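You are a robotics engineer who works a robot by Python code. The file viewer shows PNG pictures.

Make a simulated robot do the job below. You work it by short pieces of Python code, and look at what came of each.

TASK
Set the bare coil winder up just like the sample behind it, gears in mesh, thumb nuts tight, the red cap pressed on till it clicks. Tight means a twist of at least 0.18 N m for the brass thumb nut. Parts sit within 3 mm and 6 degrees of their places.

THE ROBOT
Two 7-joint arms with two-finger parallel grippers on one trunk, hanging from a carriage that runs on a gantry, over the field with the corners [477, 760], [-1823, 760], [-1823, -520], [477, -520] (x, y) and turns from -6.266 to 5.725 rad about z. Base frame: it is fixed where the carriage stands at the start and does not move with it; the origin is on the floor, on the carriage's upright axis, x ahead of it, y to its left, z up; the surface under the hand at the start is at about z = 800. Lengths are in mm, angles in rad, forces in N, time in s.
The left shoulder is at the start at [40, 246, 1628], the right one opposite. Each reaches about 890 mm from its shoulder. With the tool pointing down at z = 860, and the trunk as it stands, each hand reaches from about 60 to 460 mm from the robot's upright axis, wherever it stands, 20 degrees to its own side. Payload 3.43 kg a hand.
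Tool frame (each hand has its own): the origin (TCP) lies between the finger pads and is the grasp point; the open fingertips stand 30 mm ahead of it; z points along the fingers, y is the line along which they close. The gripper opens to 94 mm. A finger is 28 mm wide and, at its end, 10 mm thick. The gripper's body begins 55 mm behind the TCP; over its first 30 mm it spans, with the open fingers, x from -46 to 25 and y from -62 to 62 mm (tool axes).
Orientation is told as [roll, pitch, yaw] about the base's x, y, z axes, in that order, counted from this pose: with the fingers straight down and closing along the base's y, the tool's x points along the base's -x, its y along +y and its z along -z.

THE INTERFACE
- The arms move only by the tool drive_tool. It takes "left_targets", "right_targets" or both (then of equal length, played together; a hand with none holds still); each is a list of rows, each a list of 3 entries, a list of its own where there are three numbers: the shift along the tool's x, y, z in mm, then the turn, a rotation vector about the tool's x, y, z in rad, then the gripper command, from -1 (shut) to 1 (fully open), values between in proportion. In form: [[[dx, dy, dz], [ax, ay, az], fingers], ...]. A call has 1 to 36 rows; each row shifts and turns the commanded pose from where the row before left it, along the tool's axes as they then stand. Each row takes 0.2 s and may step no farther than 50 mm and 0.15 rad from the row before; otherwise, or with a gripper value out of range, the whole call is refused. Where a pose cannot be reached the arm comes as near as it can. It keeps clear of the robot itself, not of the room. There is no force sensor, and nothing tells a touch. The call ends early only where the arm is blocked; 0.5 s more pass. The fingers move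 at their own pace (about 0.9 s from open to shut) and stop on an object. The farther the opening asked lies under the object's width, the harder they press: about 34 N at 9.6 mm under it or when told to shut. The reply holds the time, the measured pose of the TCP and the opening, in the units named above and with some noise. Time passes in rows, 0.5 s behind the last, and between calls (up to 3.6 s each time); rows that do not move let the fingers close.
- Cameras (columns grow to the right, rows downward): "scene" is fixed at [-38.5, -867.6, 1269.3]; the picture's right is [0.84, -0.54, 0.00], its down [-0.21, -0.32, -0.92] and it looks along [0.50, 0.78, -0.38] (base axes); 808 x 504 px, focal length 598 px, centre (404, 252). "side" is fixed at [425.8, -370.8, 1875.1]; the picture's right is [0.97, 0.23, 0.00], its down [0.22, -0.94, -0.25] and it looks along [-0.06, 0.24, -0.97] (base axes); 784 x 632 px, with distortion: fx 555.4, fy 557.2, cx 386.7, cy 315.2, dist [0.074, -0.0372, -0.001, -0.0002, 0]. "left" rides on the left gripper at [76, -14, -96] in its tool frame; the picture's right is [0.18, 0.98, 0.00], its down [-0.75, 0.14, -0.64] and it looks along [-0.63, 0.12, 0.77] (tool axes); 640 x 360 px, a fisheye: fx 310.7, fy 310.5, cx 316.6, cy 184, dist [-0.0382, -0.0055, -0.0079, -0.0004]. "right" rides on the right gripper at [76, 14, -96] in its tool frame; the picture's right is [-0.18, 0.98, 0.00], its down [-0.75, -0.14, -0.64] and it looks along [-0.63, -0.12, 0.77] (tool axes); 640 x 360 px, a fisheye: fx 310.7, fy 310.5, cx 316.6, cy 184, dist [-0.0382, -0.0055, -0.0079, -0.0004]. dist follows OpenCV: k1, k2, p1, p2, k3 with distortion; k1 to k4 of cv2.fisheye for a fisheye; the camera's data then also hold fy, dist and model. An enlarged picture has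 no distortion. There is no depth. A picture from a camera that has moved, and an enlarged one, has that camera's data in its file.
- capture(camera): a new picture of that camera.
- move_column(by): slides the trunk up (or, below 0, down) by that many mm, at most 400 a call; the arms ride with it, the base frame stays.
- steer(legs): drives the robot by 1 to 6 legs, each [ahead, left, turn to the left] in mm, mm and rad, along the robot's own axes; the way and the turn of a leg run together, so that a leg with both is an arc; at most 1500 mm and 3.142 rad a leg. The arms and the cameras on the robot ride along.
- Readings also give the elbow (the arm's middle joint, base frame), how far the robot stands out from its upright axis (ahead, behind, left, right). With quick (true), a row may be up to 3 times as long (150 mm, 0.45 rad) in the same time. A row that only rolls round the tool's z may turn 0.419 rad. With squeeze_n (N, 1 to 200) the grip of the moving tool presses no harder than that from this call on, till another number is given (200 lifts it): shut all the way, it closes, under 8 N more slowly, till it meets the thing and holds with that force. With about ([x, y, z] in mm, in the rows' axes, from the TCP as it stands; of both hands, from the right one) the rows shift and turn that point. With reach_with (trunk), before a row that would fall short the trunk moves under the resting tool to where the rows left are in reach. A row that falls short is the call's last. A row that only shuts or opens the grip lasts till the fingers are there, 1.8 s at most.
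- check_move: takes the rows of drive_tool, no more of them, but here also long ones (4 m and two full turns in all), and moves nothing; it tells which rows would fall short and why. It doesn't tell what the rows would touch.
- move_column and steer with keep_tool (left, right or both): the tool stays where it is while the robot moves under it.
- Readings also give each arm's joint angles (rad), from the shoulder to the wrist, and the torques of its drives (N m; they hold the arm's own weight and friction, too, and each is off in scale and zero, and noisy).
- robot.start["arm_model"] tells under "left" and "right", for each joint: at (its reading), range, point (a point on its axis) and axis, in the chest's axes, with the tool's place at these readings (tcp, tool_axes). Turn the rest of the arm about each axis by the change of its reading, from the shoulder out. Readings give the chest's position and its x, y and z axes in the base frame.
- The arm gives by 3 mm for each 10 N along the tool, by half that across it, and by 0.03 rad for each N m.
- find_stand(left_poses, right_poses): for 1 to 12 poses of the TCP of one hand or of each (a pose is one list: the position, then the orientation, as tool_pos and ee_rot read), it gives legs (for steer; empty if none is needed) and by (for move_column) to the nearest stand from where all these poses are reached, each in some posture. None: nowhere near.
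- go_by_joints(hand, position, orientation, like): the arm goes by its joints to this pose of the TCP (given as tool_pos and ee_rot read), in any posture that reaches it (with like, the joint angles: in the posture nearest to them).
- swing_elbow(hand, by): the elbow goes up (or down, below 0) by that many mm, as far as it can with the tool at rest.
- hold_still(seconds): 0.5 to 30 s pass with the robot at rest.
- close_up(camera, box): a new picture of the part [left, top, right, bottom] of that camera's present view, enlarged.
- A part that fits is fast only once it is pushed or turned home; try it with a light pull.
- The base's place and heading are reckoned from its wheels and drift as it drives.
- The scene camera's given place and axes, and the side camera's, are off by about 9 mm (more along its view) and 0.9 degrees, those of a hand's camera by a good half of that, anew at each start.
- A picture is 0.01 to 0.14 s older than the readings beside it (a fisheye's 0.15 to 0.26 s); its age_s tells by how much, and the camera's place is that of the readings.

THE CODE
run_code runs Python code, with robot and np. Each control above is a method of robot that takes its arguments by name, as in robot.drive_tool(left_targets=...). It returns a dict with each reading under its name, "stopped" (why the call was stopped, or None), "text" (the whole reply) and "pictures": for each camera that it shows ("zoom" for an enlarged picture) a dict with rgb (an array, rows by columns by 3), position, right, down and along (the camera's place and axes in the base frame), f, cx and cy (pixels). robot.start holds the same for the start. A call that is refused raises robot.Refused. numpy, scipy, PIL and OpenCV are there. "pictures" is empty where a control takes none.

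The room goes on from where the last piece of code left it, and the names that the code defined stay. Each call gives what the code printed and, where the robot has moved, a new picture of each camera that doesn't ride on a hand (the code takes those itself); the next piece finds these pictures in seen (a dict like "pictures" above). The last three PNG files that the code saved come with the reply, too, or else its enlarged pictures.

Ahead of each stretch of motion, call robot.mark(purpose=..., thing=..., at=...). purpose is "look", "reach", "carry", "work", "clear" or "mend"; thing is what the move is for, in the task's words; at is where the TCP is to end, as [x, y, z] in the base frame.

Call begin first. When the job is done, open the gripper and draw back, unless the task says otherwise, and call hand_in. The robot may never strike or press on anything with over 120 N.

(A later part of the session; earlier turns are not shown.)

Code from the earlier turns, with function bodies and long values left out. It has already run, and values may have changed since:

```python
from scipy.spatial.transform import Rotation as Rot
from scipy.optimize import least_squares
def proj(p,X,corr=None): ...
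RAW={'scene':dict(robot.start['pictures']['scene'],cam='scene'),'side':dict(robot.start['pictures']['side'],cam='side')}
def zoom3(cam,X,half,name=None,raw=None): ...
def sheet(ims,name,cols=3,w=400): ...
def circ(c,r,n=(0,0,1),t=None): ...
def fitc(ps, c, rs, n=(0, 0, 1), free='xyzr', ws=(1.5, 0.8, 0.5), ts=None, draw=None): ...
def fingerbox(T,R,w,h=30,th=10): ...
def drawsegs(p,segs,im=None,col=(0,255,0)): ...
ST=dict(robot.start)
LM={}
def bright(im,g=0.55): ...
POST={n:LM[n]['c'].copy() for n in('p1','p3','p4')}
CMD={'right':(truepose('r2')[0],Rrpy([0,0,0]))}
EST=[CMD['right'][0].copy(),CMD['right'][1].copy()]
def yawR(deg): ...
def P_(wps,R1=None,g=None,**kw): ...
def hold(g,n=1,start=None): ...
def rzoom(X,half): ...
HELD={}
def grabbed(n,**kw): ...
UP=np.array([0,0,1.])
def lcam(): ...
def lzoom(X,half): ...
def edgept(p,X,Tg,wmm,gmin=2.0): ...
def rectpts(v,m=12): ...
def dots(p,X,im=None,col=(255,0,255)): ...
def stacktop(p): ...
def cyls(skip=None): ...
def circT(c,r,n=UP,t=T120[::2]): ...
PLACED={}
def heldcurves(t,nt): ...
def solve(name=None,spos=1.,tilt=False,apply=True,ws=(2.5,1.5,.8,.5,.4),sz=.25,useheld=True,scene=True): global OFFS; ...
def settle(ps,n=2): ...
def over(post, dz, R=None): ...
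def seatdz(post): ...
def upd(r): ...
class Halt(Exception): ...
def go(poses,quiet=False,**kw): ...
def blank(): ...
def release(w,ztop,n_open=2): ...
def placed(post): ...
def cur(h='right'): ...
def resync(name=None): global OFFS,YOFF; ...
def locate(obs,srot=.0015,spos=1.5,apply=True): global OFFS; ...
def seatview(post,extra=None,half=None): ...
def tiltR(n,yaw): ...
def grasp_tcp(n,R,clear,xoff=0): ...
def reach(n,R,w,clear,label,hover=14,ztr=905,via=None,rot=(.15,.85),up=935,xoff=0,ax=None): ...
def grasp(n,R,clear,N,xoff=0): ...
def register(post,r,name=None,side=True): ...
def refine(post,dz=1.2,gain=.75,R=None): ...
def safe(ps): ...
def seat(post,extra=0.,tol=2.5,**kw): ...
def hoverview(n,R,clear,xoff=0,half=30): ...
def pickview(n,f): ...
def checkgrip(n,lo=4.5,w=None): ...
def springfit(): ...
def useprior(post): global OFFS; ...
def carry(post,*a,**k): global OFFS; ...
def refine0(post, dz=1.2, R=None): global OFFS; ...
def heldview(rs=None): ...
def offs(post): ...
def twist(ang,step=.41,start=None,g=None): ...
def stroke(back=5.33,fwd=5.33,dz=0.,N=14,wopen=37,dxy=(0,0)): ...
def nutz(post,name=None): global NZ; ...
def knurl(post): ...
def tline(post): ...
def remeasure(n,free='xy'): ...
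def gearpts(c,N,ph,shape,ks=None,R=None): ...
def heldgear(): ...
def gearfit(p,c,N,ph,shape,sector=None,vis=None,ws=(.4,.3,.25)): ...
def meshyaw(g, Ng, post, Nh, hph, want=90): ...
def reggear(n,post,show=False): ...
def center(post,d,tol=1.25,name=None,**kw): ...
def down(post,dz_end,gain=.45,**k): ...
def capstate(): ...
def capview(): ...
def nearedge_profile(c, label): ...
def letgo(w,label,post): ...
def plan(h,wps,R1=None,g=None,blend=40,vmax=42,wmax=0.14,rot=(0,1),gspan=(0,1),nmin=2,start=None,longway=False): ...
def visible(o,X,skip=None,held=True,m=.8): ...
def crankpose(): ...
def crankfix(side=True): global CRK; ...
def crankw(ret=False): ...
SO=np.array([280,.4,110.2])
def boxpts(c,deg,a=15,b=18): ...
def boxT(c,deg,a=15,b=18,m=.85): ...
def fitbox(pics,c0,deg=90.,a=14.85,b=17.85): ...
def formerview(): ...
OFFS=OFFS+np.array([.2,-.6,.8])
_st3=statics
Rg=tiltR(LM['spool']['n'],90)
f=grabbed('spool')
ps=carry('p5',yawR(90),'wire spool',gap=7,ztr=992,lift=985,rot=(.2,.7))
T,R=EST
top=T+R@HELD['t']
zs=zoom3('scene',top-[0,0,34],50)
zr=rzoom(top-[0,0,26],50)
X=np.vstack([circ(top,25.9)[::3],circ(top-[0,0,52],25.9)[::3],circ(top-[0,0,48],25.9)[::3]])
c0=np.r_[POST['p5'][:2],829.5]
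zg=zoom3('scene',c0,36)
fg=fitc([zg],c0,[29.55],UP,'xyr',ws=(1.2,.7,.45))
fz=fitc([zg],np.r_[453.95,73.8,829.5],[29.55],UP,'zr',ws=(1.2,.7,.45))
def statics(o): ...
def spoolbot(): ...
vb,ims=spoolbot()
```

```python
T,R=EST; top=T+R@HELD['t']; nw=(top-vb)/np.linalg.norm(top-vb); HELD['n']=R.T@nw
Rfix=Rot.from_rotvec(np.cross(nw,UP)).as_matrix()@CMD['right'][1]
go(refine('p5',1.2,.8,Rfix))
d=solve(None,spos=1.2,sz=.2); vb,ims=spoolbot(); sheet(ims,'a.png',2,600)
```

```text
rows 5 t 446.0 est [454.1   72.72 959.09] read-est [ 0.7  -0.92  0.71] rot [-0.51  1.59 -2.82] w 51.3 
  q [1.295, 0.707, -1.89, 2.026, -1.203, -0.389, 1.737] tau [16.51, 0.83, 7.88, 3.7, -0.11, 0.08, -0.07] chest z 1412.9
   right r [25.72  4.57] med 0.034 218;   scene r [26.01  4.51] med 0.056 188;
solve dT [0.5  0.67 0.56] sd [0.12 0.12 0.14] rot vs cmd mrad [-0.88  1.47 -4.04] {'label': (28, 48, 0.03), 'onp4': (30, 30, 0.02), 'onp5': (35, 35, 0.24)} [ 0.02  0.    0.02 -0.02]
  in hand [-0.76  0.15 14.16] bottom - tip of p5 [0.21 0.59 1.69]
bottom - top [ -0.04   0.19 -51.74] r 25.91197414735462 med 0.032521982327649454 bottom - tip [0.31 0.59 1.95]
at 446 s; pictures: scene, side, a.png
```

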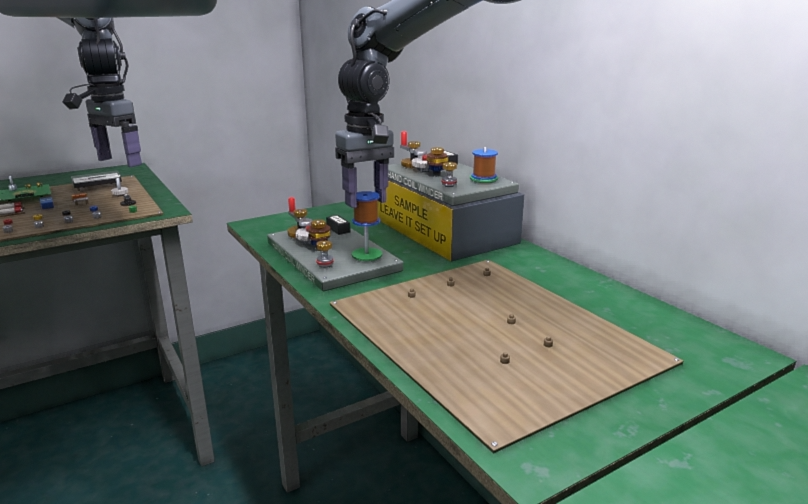

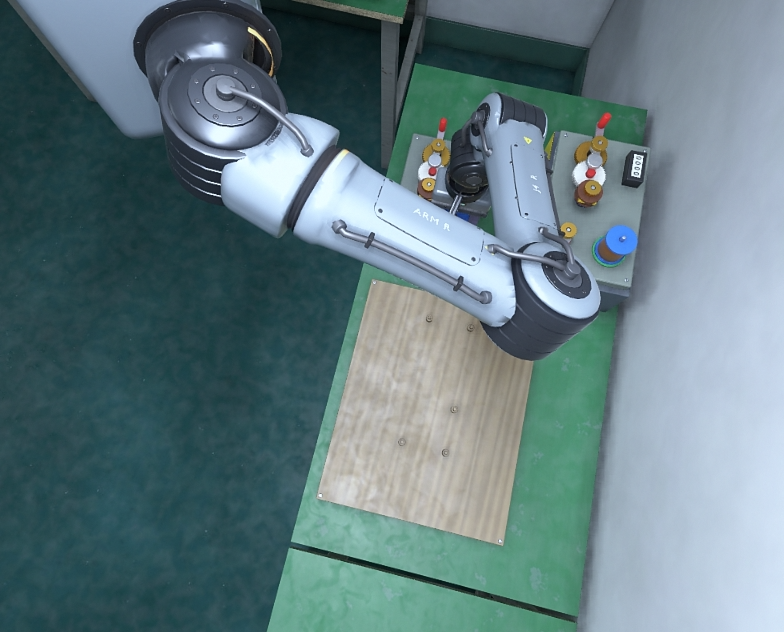

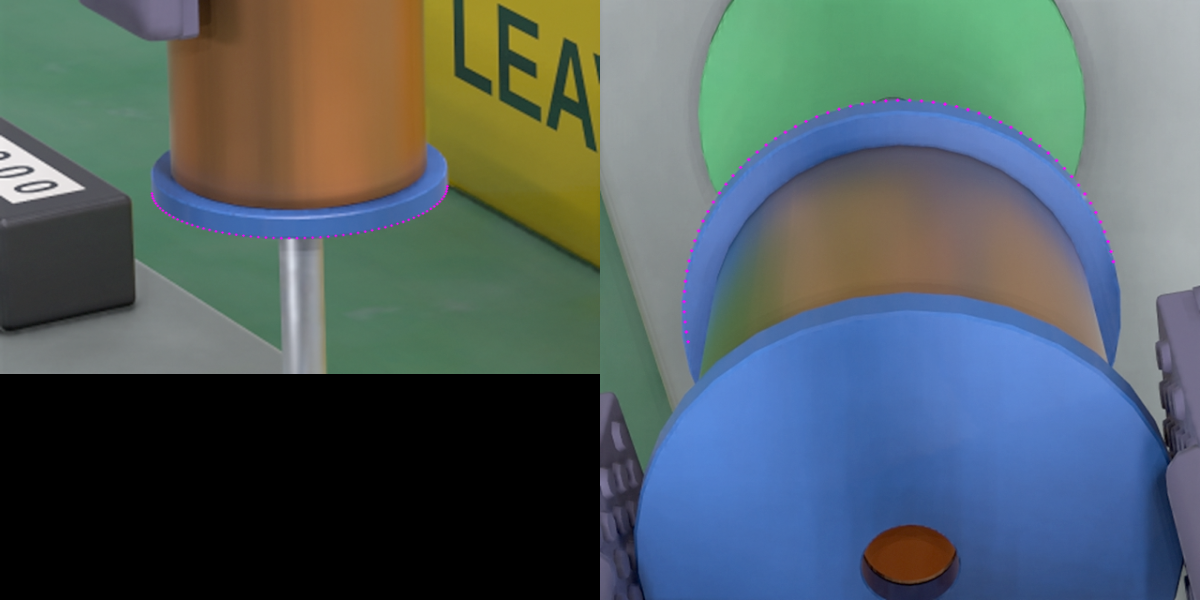

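```python
go(settle(down('p5',-7.0,gain=.55),1)); dz=cur()[0][2]-EST[0][2]
vb,ims=spoolbot()
assert dz<2.5 and vb[2]-POST['p5'][2]<-4.5
a=over('p5',seatdz('p5')-.2); a[:2]=EST[0][:2]
ps=settle(P_([a],CMD['right'][1],vmax=14),1); safe(ps); go(ps)
zs=zoom3('scene',np.r_[POST['p5'][:2],857],48); c5=POST['p5'][:2]; near=np.radians(np.arange(155,330,6))
sheet([dots(zs,np.vstack([circ([*c5,881.5],25.9)[::3],circ([*c5,829.5],25.9,t=near),circ([*c5,825.5],29.6,t=near)]),bright(zs['rgb'],.7))],'a.png',1,900)
```

```text
rows 6 t 447.3 est [454.49  73.07 950.96] read-est [0.31 0.13 0.54] rot [-0.51  1.59 -2.82] w 51.3 
  q [1.278, 0.705, -1.897, 2.007, -1.183, -0.401, 1.716] tau [16.62, 1.24, 7.55, 3.43, -0.19, 0.08, -0.07] chest z 1412.9
bottom - top [  0.06   0.45 -52.36] r 25.937684497191313 med 0.02700705474032338 bottom - tip [ 0.32  0.54 -7.36]
rows 9 t 449.2 est [454.49  73.07 895.46] read-est [1.31 0.53 0.84] rot [-0.51  1.59 -2.82] w 51.3 
  q [1.189, 0.66, -1.946, 1.868, -1.058, -0.443, 1.604] tau [15.89, 1.54, 6.98, 3.88, -0.04, -0.06, -0.1] chest z 1412.5
at 449 s; pictures: scene, side, a.png
```

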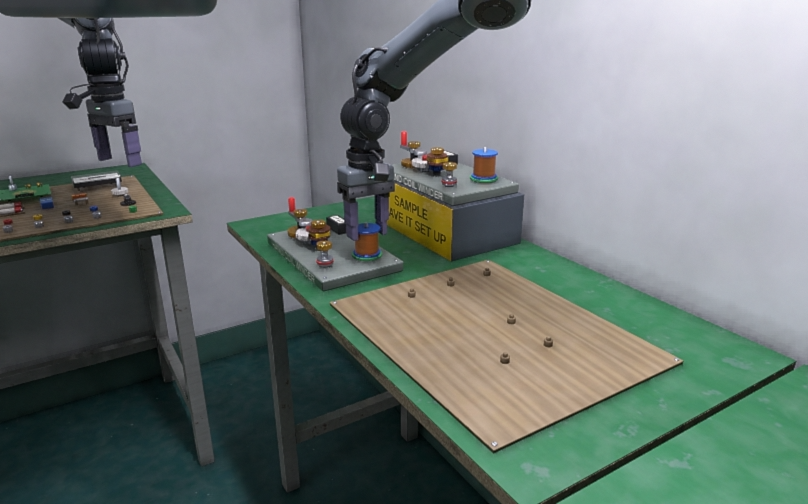

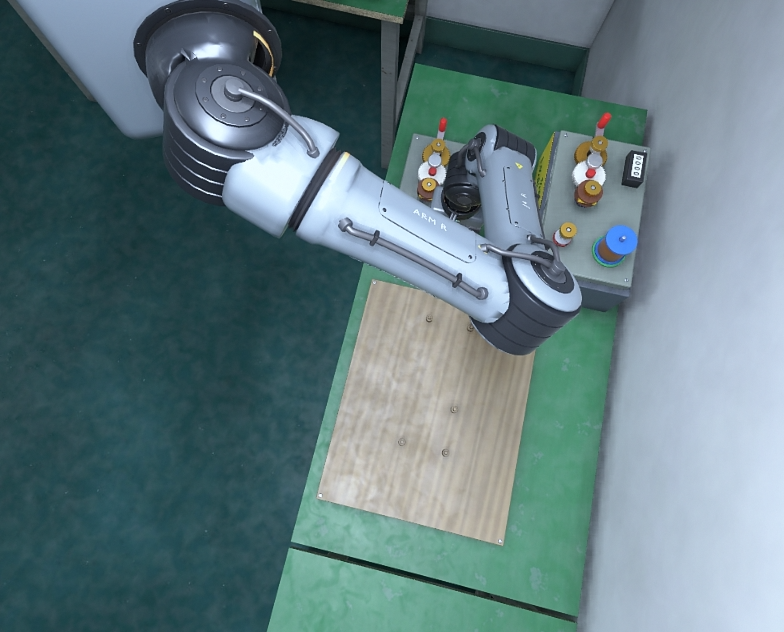

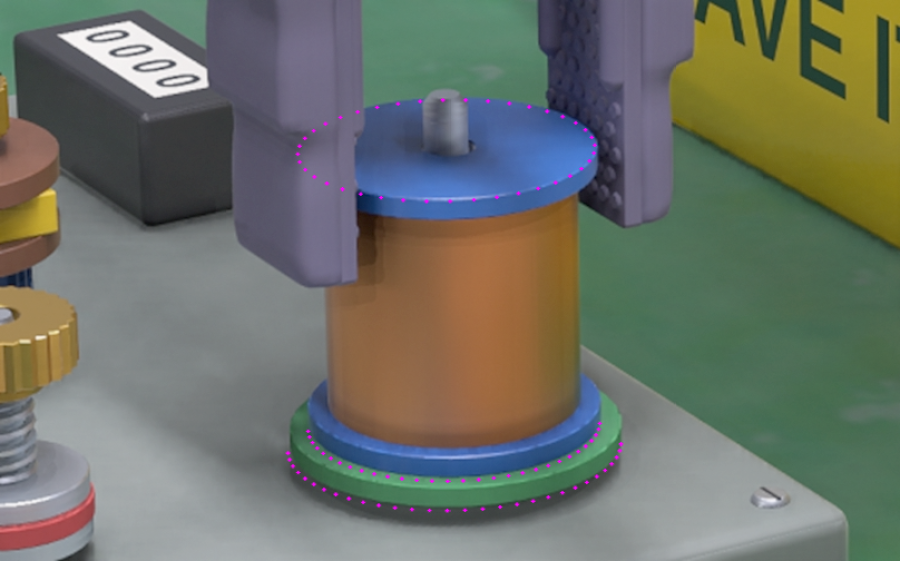

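```python
end=[360,-220,1000]
robot.mark(purpose='clear',thing='wire spool',at=end)
go(hold(66,1),quiet=True,squeeze_n=14); placed('p5')
X=EST[0]
ps=P_([[X[0],X[1],985],end],yawR(80),92,rot=(.3,1),blend=45,gspan=(.25,.7)); safe(ps); go(ps)
blank()
```

```text
rows 13 t 453.1 est [ 360. -220. 1000.] read-est [ 0.8  0.8 -1.7] rot [-2.61  2.49  1.73] w 90.3 
  q [1.203, 1.899, -2.082, 2.477, -0.864, -0.548, 0.967] tau [-1.44, 4.9, 3.33, 4.35, -0.05, -0.03, -0.11] chest z 1413.3
at 453 s; pictures: scene, side, a.png
```

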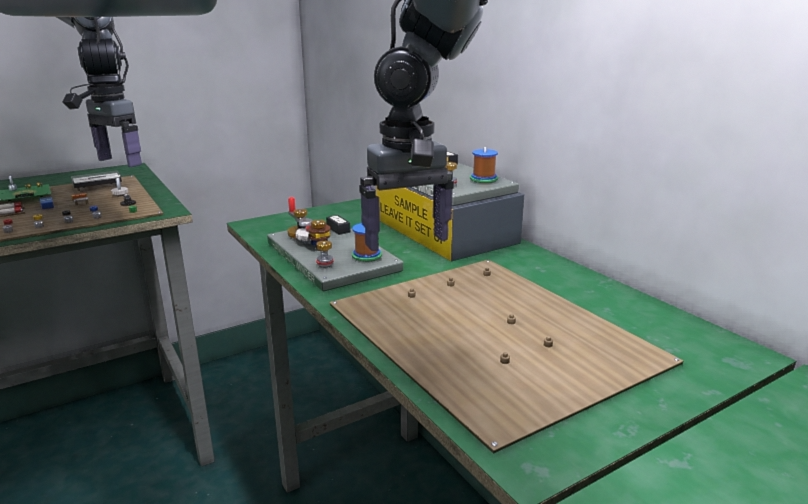

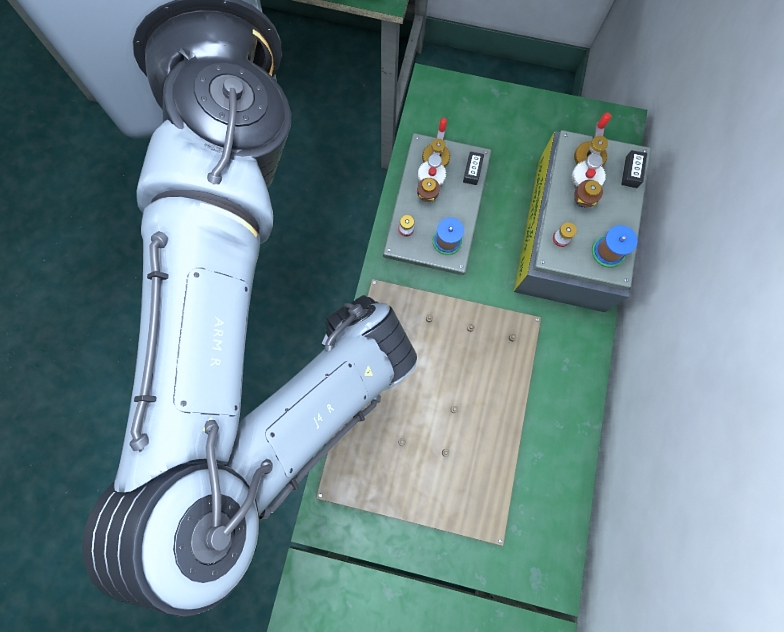

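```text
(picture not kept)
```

```python
RAW['scene'].keys() if False else None
cw=np.array([410,170,850.])
za=zoom3('side',cw,135); zb=zoom3('side',cw+SO,135)
def cropc(im,f=.62):
    H,W=im.shape[:2]; return im[:,int(W*(1-f)/2):int(W*(1+f)/2)]
sheet([za['rgb'],zb['rgb']],'a.png',2,900)
z1=zoom3('scene',[390,185,858],62); z2=zoom3('scene',[369,79,846],28)
sheet([bright(z1['rgb'],.7),bright(z2['rgb'],.7)],'b.png',2,900)
ims=crankfix()
for p in('p1','p3','p4'):
    c0=POST[p].copy(); f=fitc([zoom3('scene',c0,20),zoom3('side',c0,30)],c0,[4.55],UP,'xyzr',ws=(1.,.6,.45)); print(p,'nut top - tip',f['c']-c0,round(f['med'],3))
c0=np.r_[POST['p2'][:2],855.3]; zc=zoom3('side',c0,30); zcs=zoom3('side',c0+SO,30)
print('cap',fitc([zc],c0,[6.87],UP,'xyr',ws=(1.,.6,.45))['c']-c0, 'sample',fitc([zcs],c0+SO,[6.87],UP,'xyr',ws=(1.,.6,.45))['c']-c0-SO)
c0=np.r_[POST['p5'][:2],881.5]; f=fitc([zoom3('side',c0,36)],c0,[25.9,4.6],UP,'xyr',ws=(1.2,.6,.45)); print('spool',f['c']-c0,f['r'])
im,h=formerview()
sheet([zc['rgb'],zcs['rgb'],im],'c.png',3,620)
```

```text
crank: handle [-0.87 43.83 29.88] weight [ -0.32 -27.41   0.27] heading 90.44
p1 nut top - tip [-0.08 -0.13 -0.17] 0.043
p3 nut top - tip [-0.03 -0.16 -0.29] 0.038
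p4 nut top - tip [-0.06 -0.06 -0.15] 0.041
cap [-0.08 -0.17  0.  ] sample [-0.01  0.03  0.  ]
spool [0.58 0.72 0.  ] [25.97  4.73]
  former corner 0.1 mm  -> 0.2 deg
at 453 s; pictures: a.png, b.png, c.png
```

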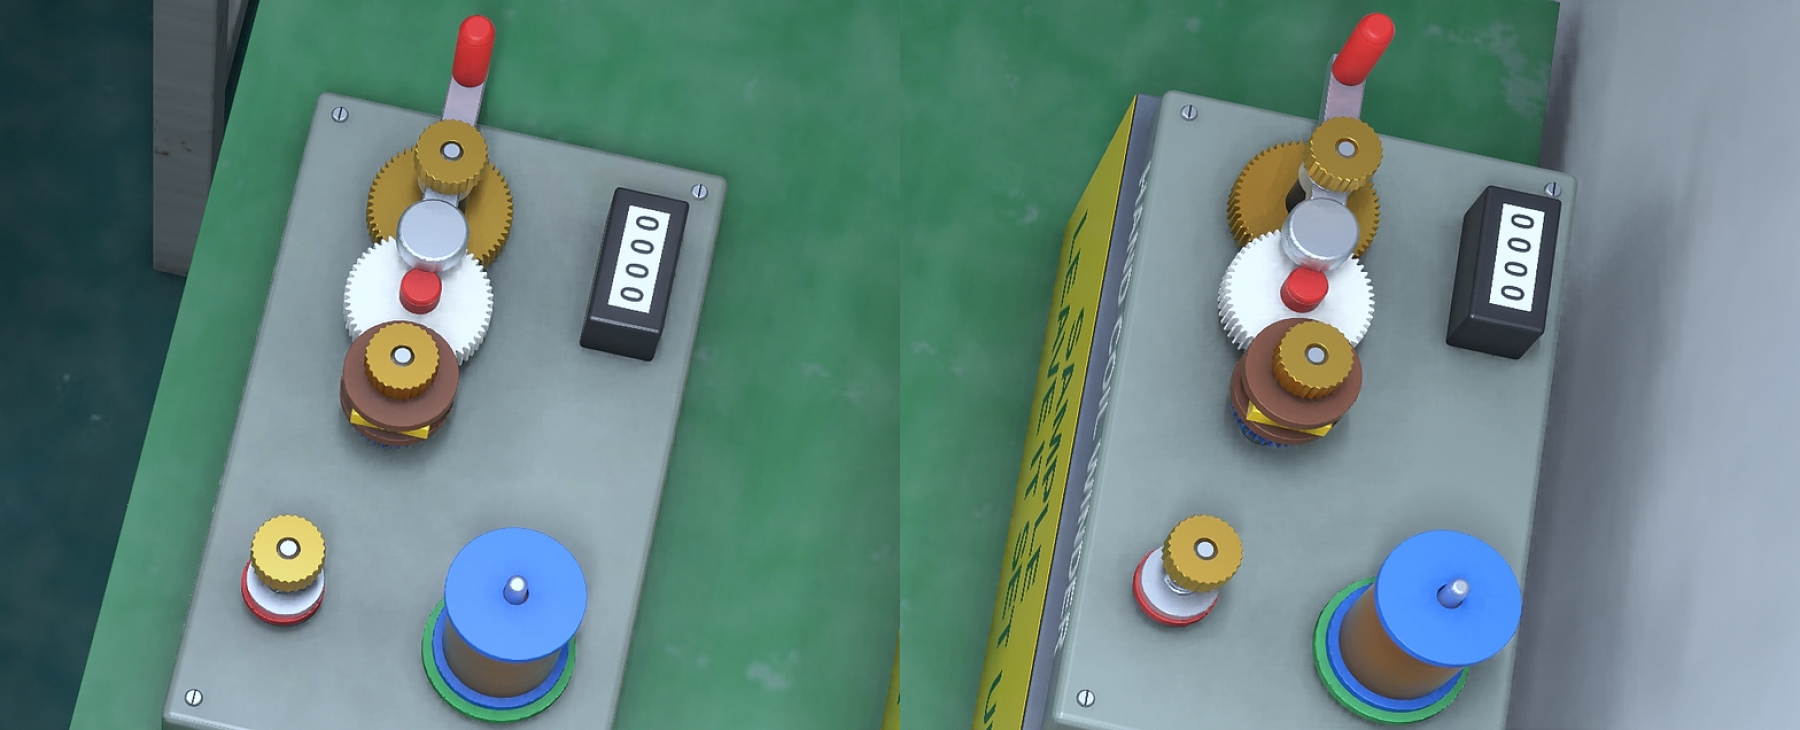

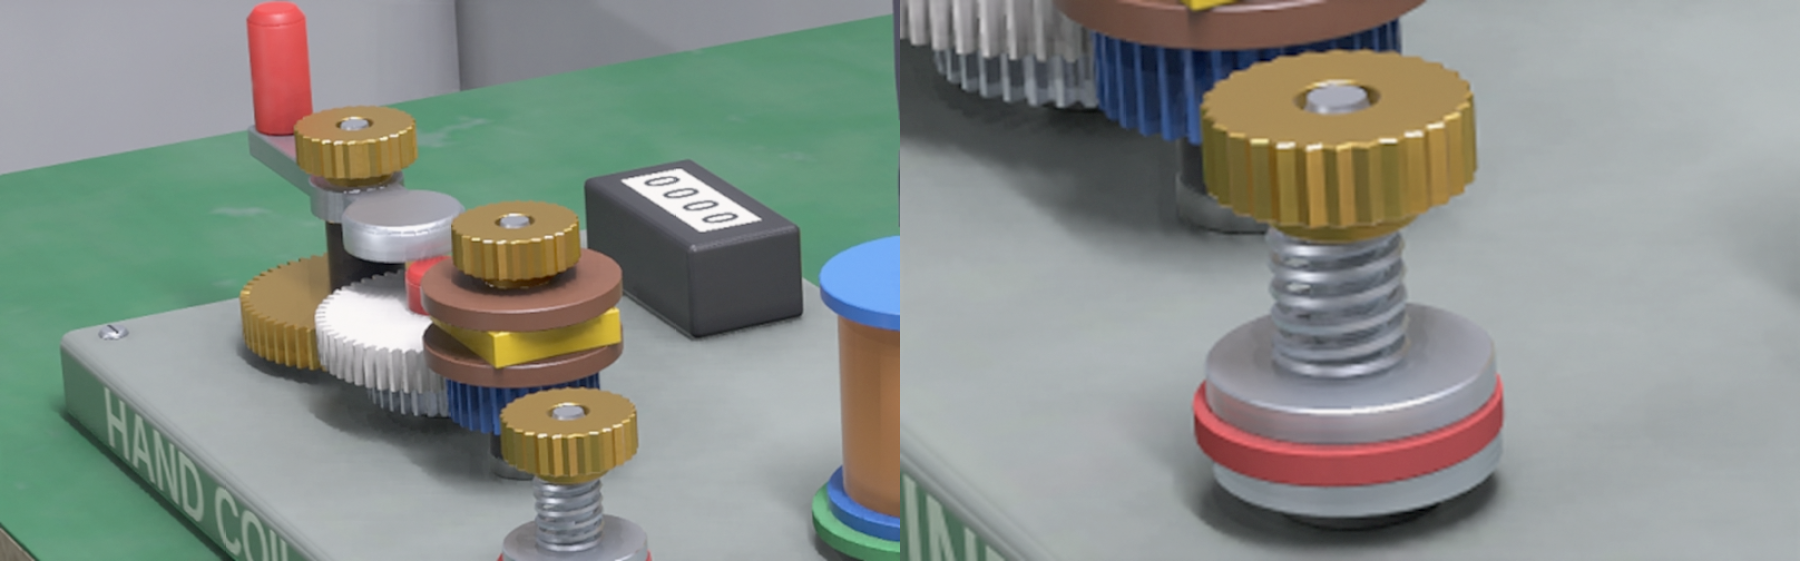

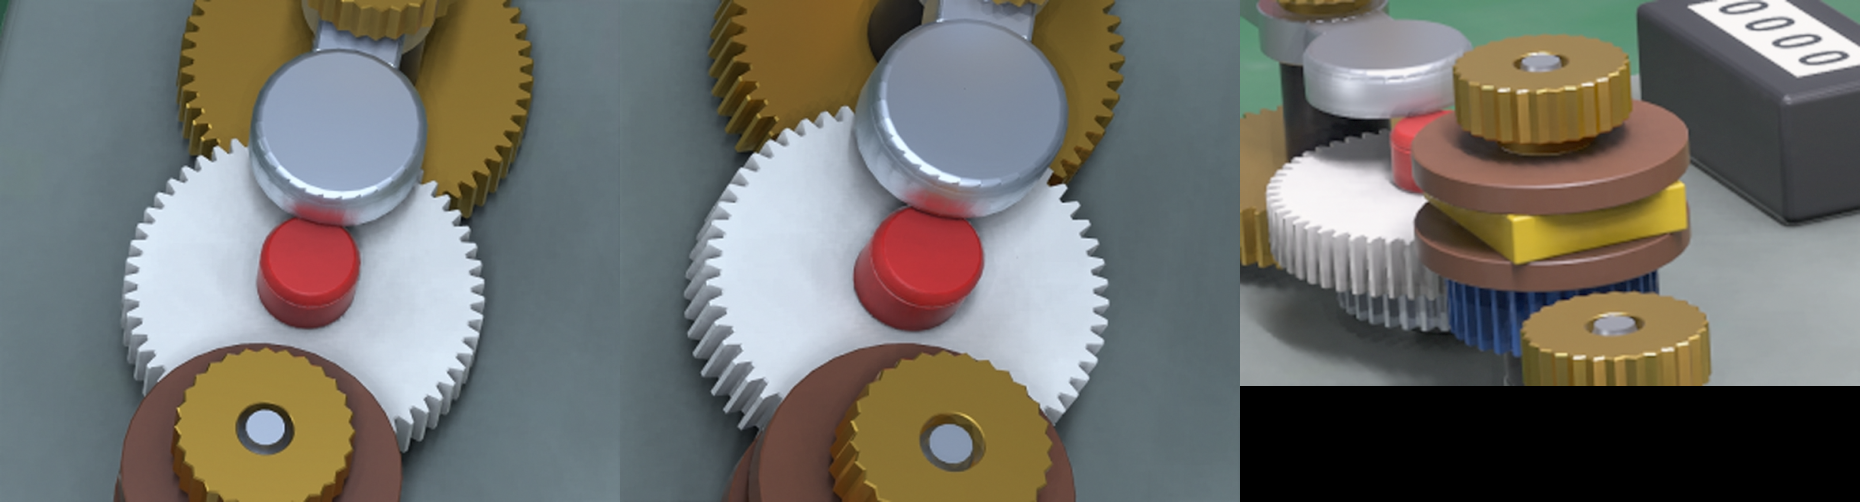

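```python
c0=np.r_[POST['p5'][:2],881.5]; zs=zoom3('scene',np.r_[c0[:2],857],44); zd=zoom3('side',c0,36)
t=np.radians(np.linspace(95,225,50))
v=np.r_[c0]
for w in(1.6,1.,.6,.45):
    A=[circT(v,25.9,t=t),circT(v,25.9)]; E=[edgept(z,a[0],a[1],w) for z,a in zip((zs,zd),A)]
    def res(u):
        A=[circT(u,25.9,t=t),circT(u,25.9)]; return np.concatenate([(((proj(z,a[0])-e[1])*e[2]).sum(1)/e[3])[e[0]] for z,a,e in zip((zs,zd),A,E)])
    v=least_squares(res,v,loss='cauchy',f_scale=.12).x
print('spool top vs nominal',v-c0)
cc=np.r_[POST['p2'][:2],855.3]; zc=zoom3('scene',cc,18)
sheet([dots(zs,circ(v,25.9,t=t),bright(zs['rgb'],.7)),dots(zc,np.vstack([circ(cc,6.87)[::3],circ(cc-[0,0,9.8],8)[::3]]),bright(zc['rgb'],.7))],'a.png',2,850)
```

```text
spool top vs nominal [ 0.52  0.76 -0.09]
at 453 s; pictures: a.png
```

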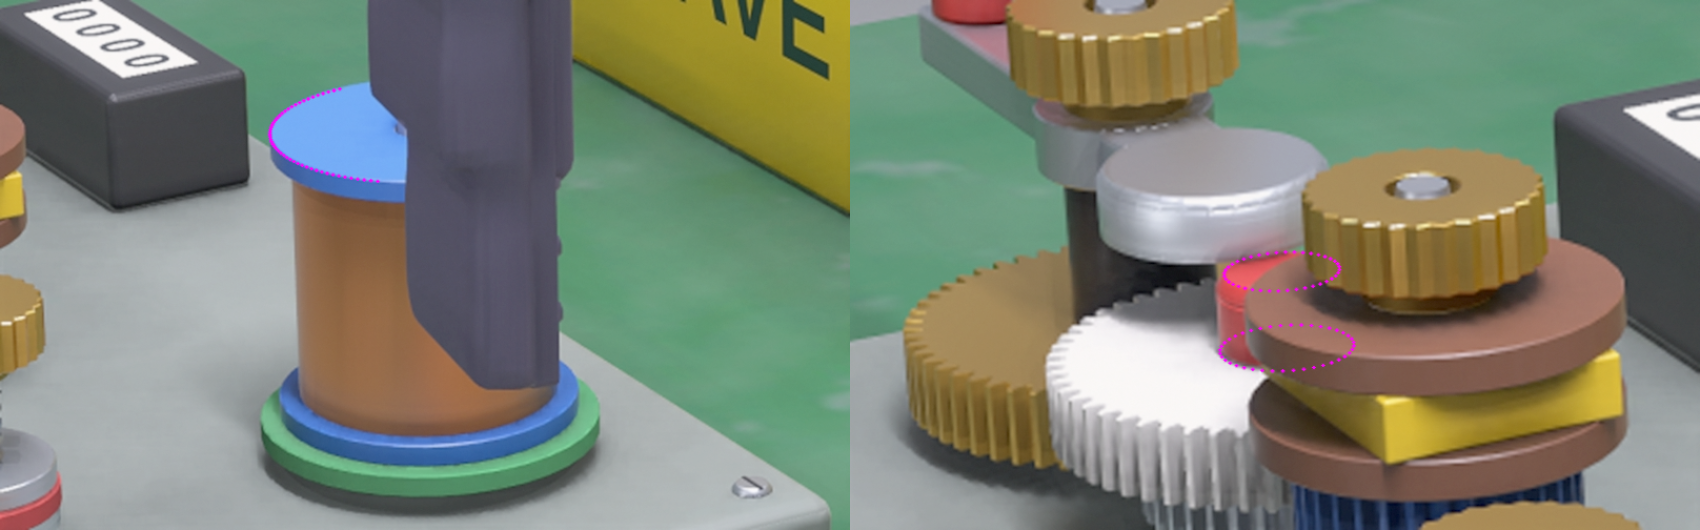

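Request:
hand_in()

```text
Handed in.
```

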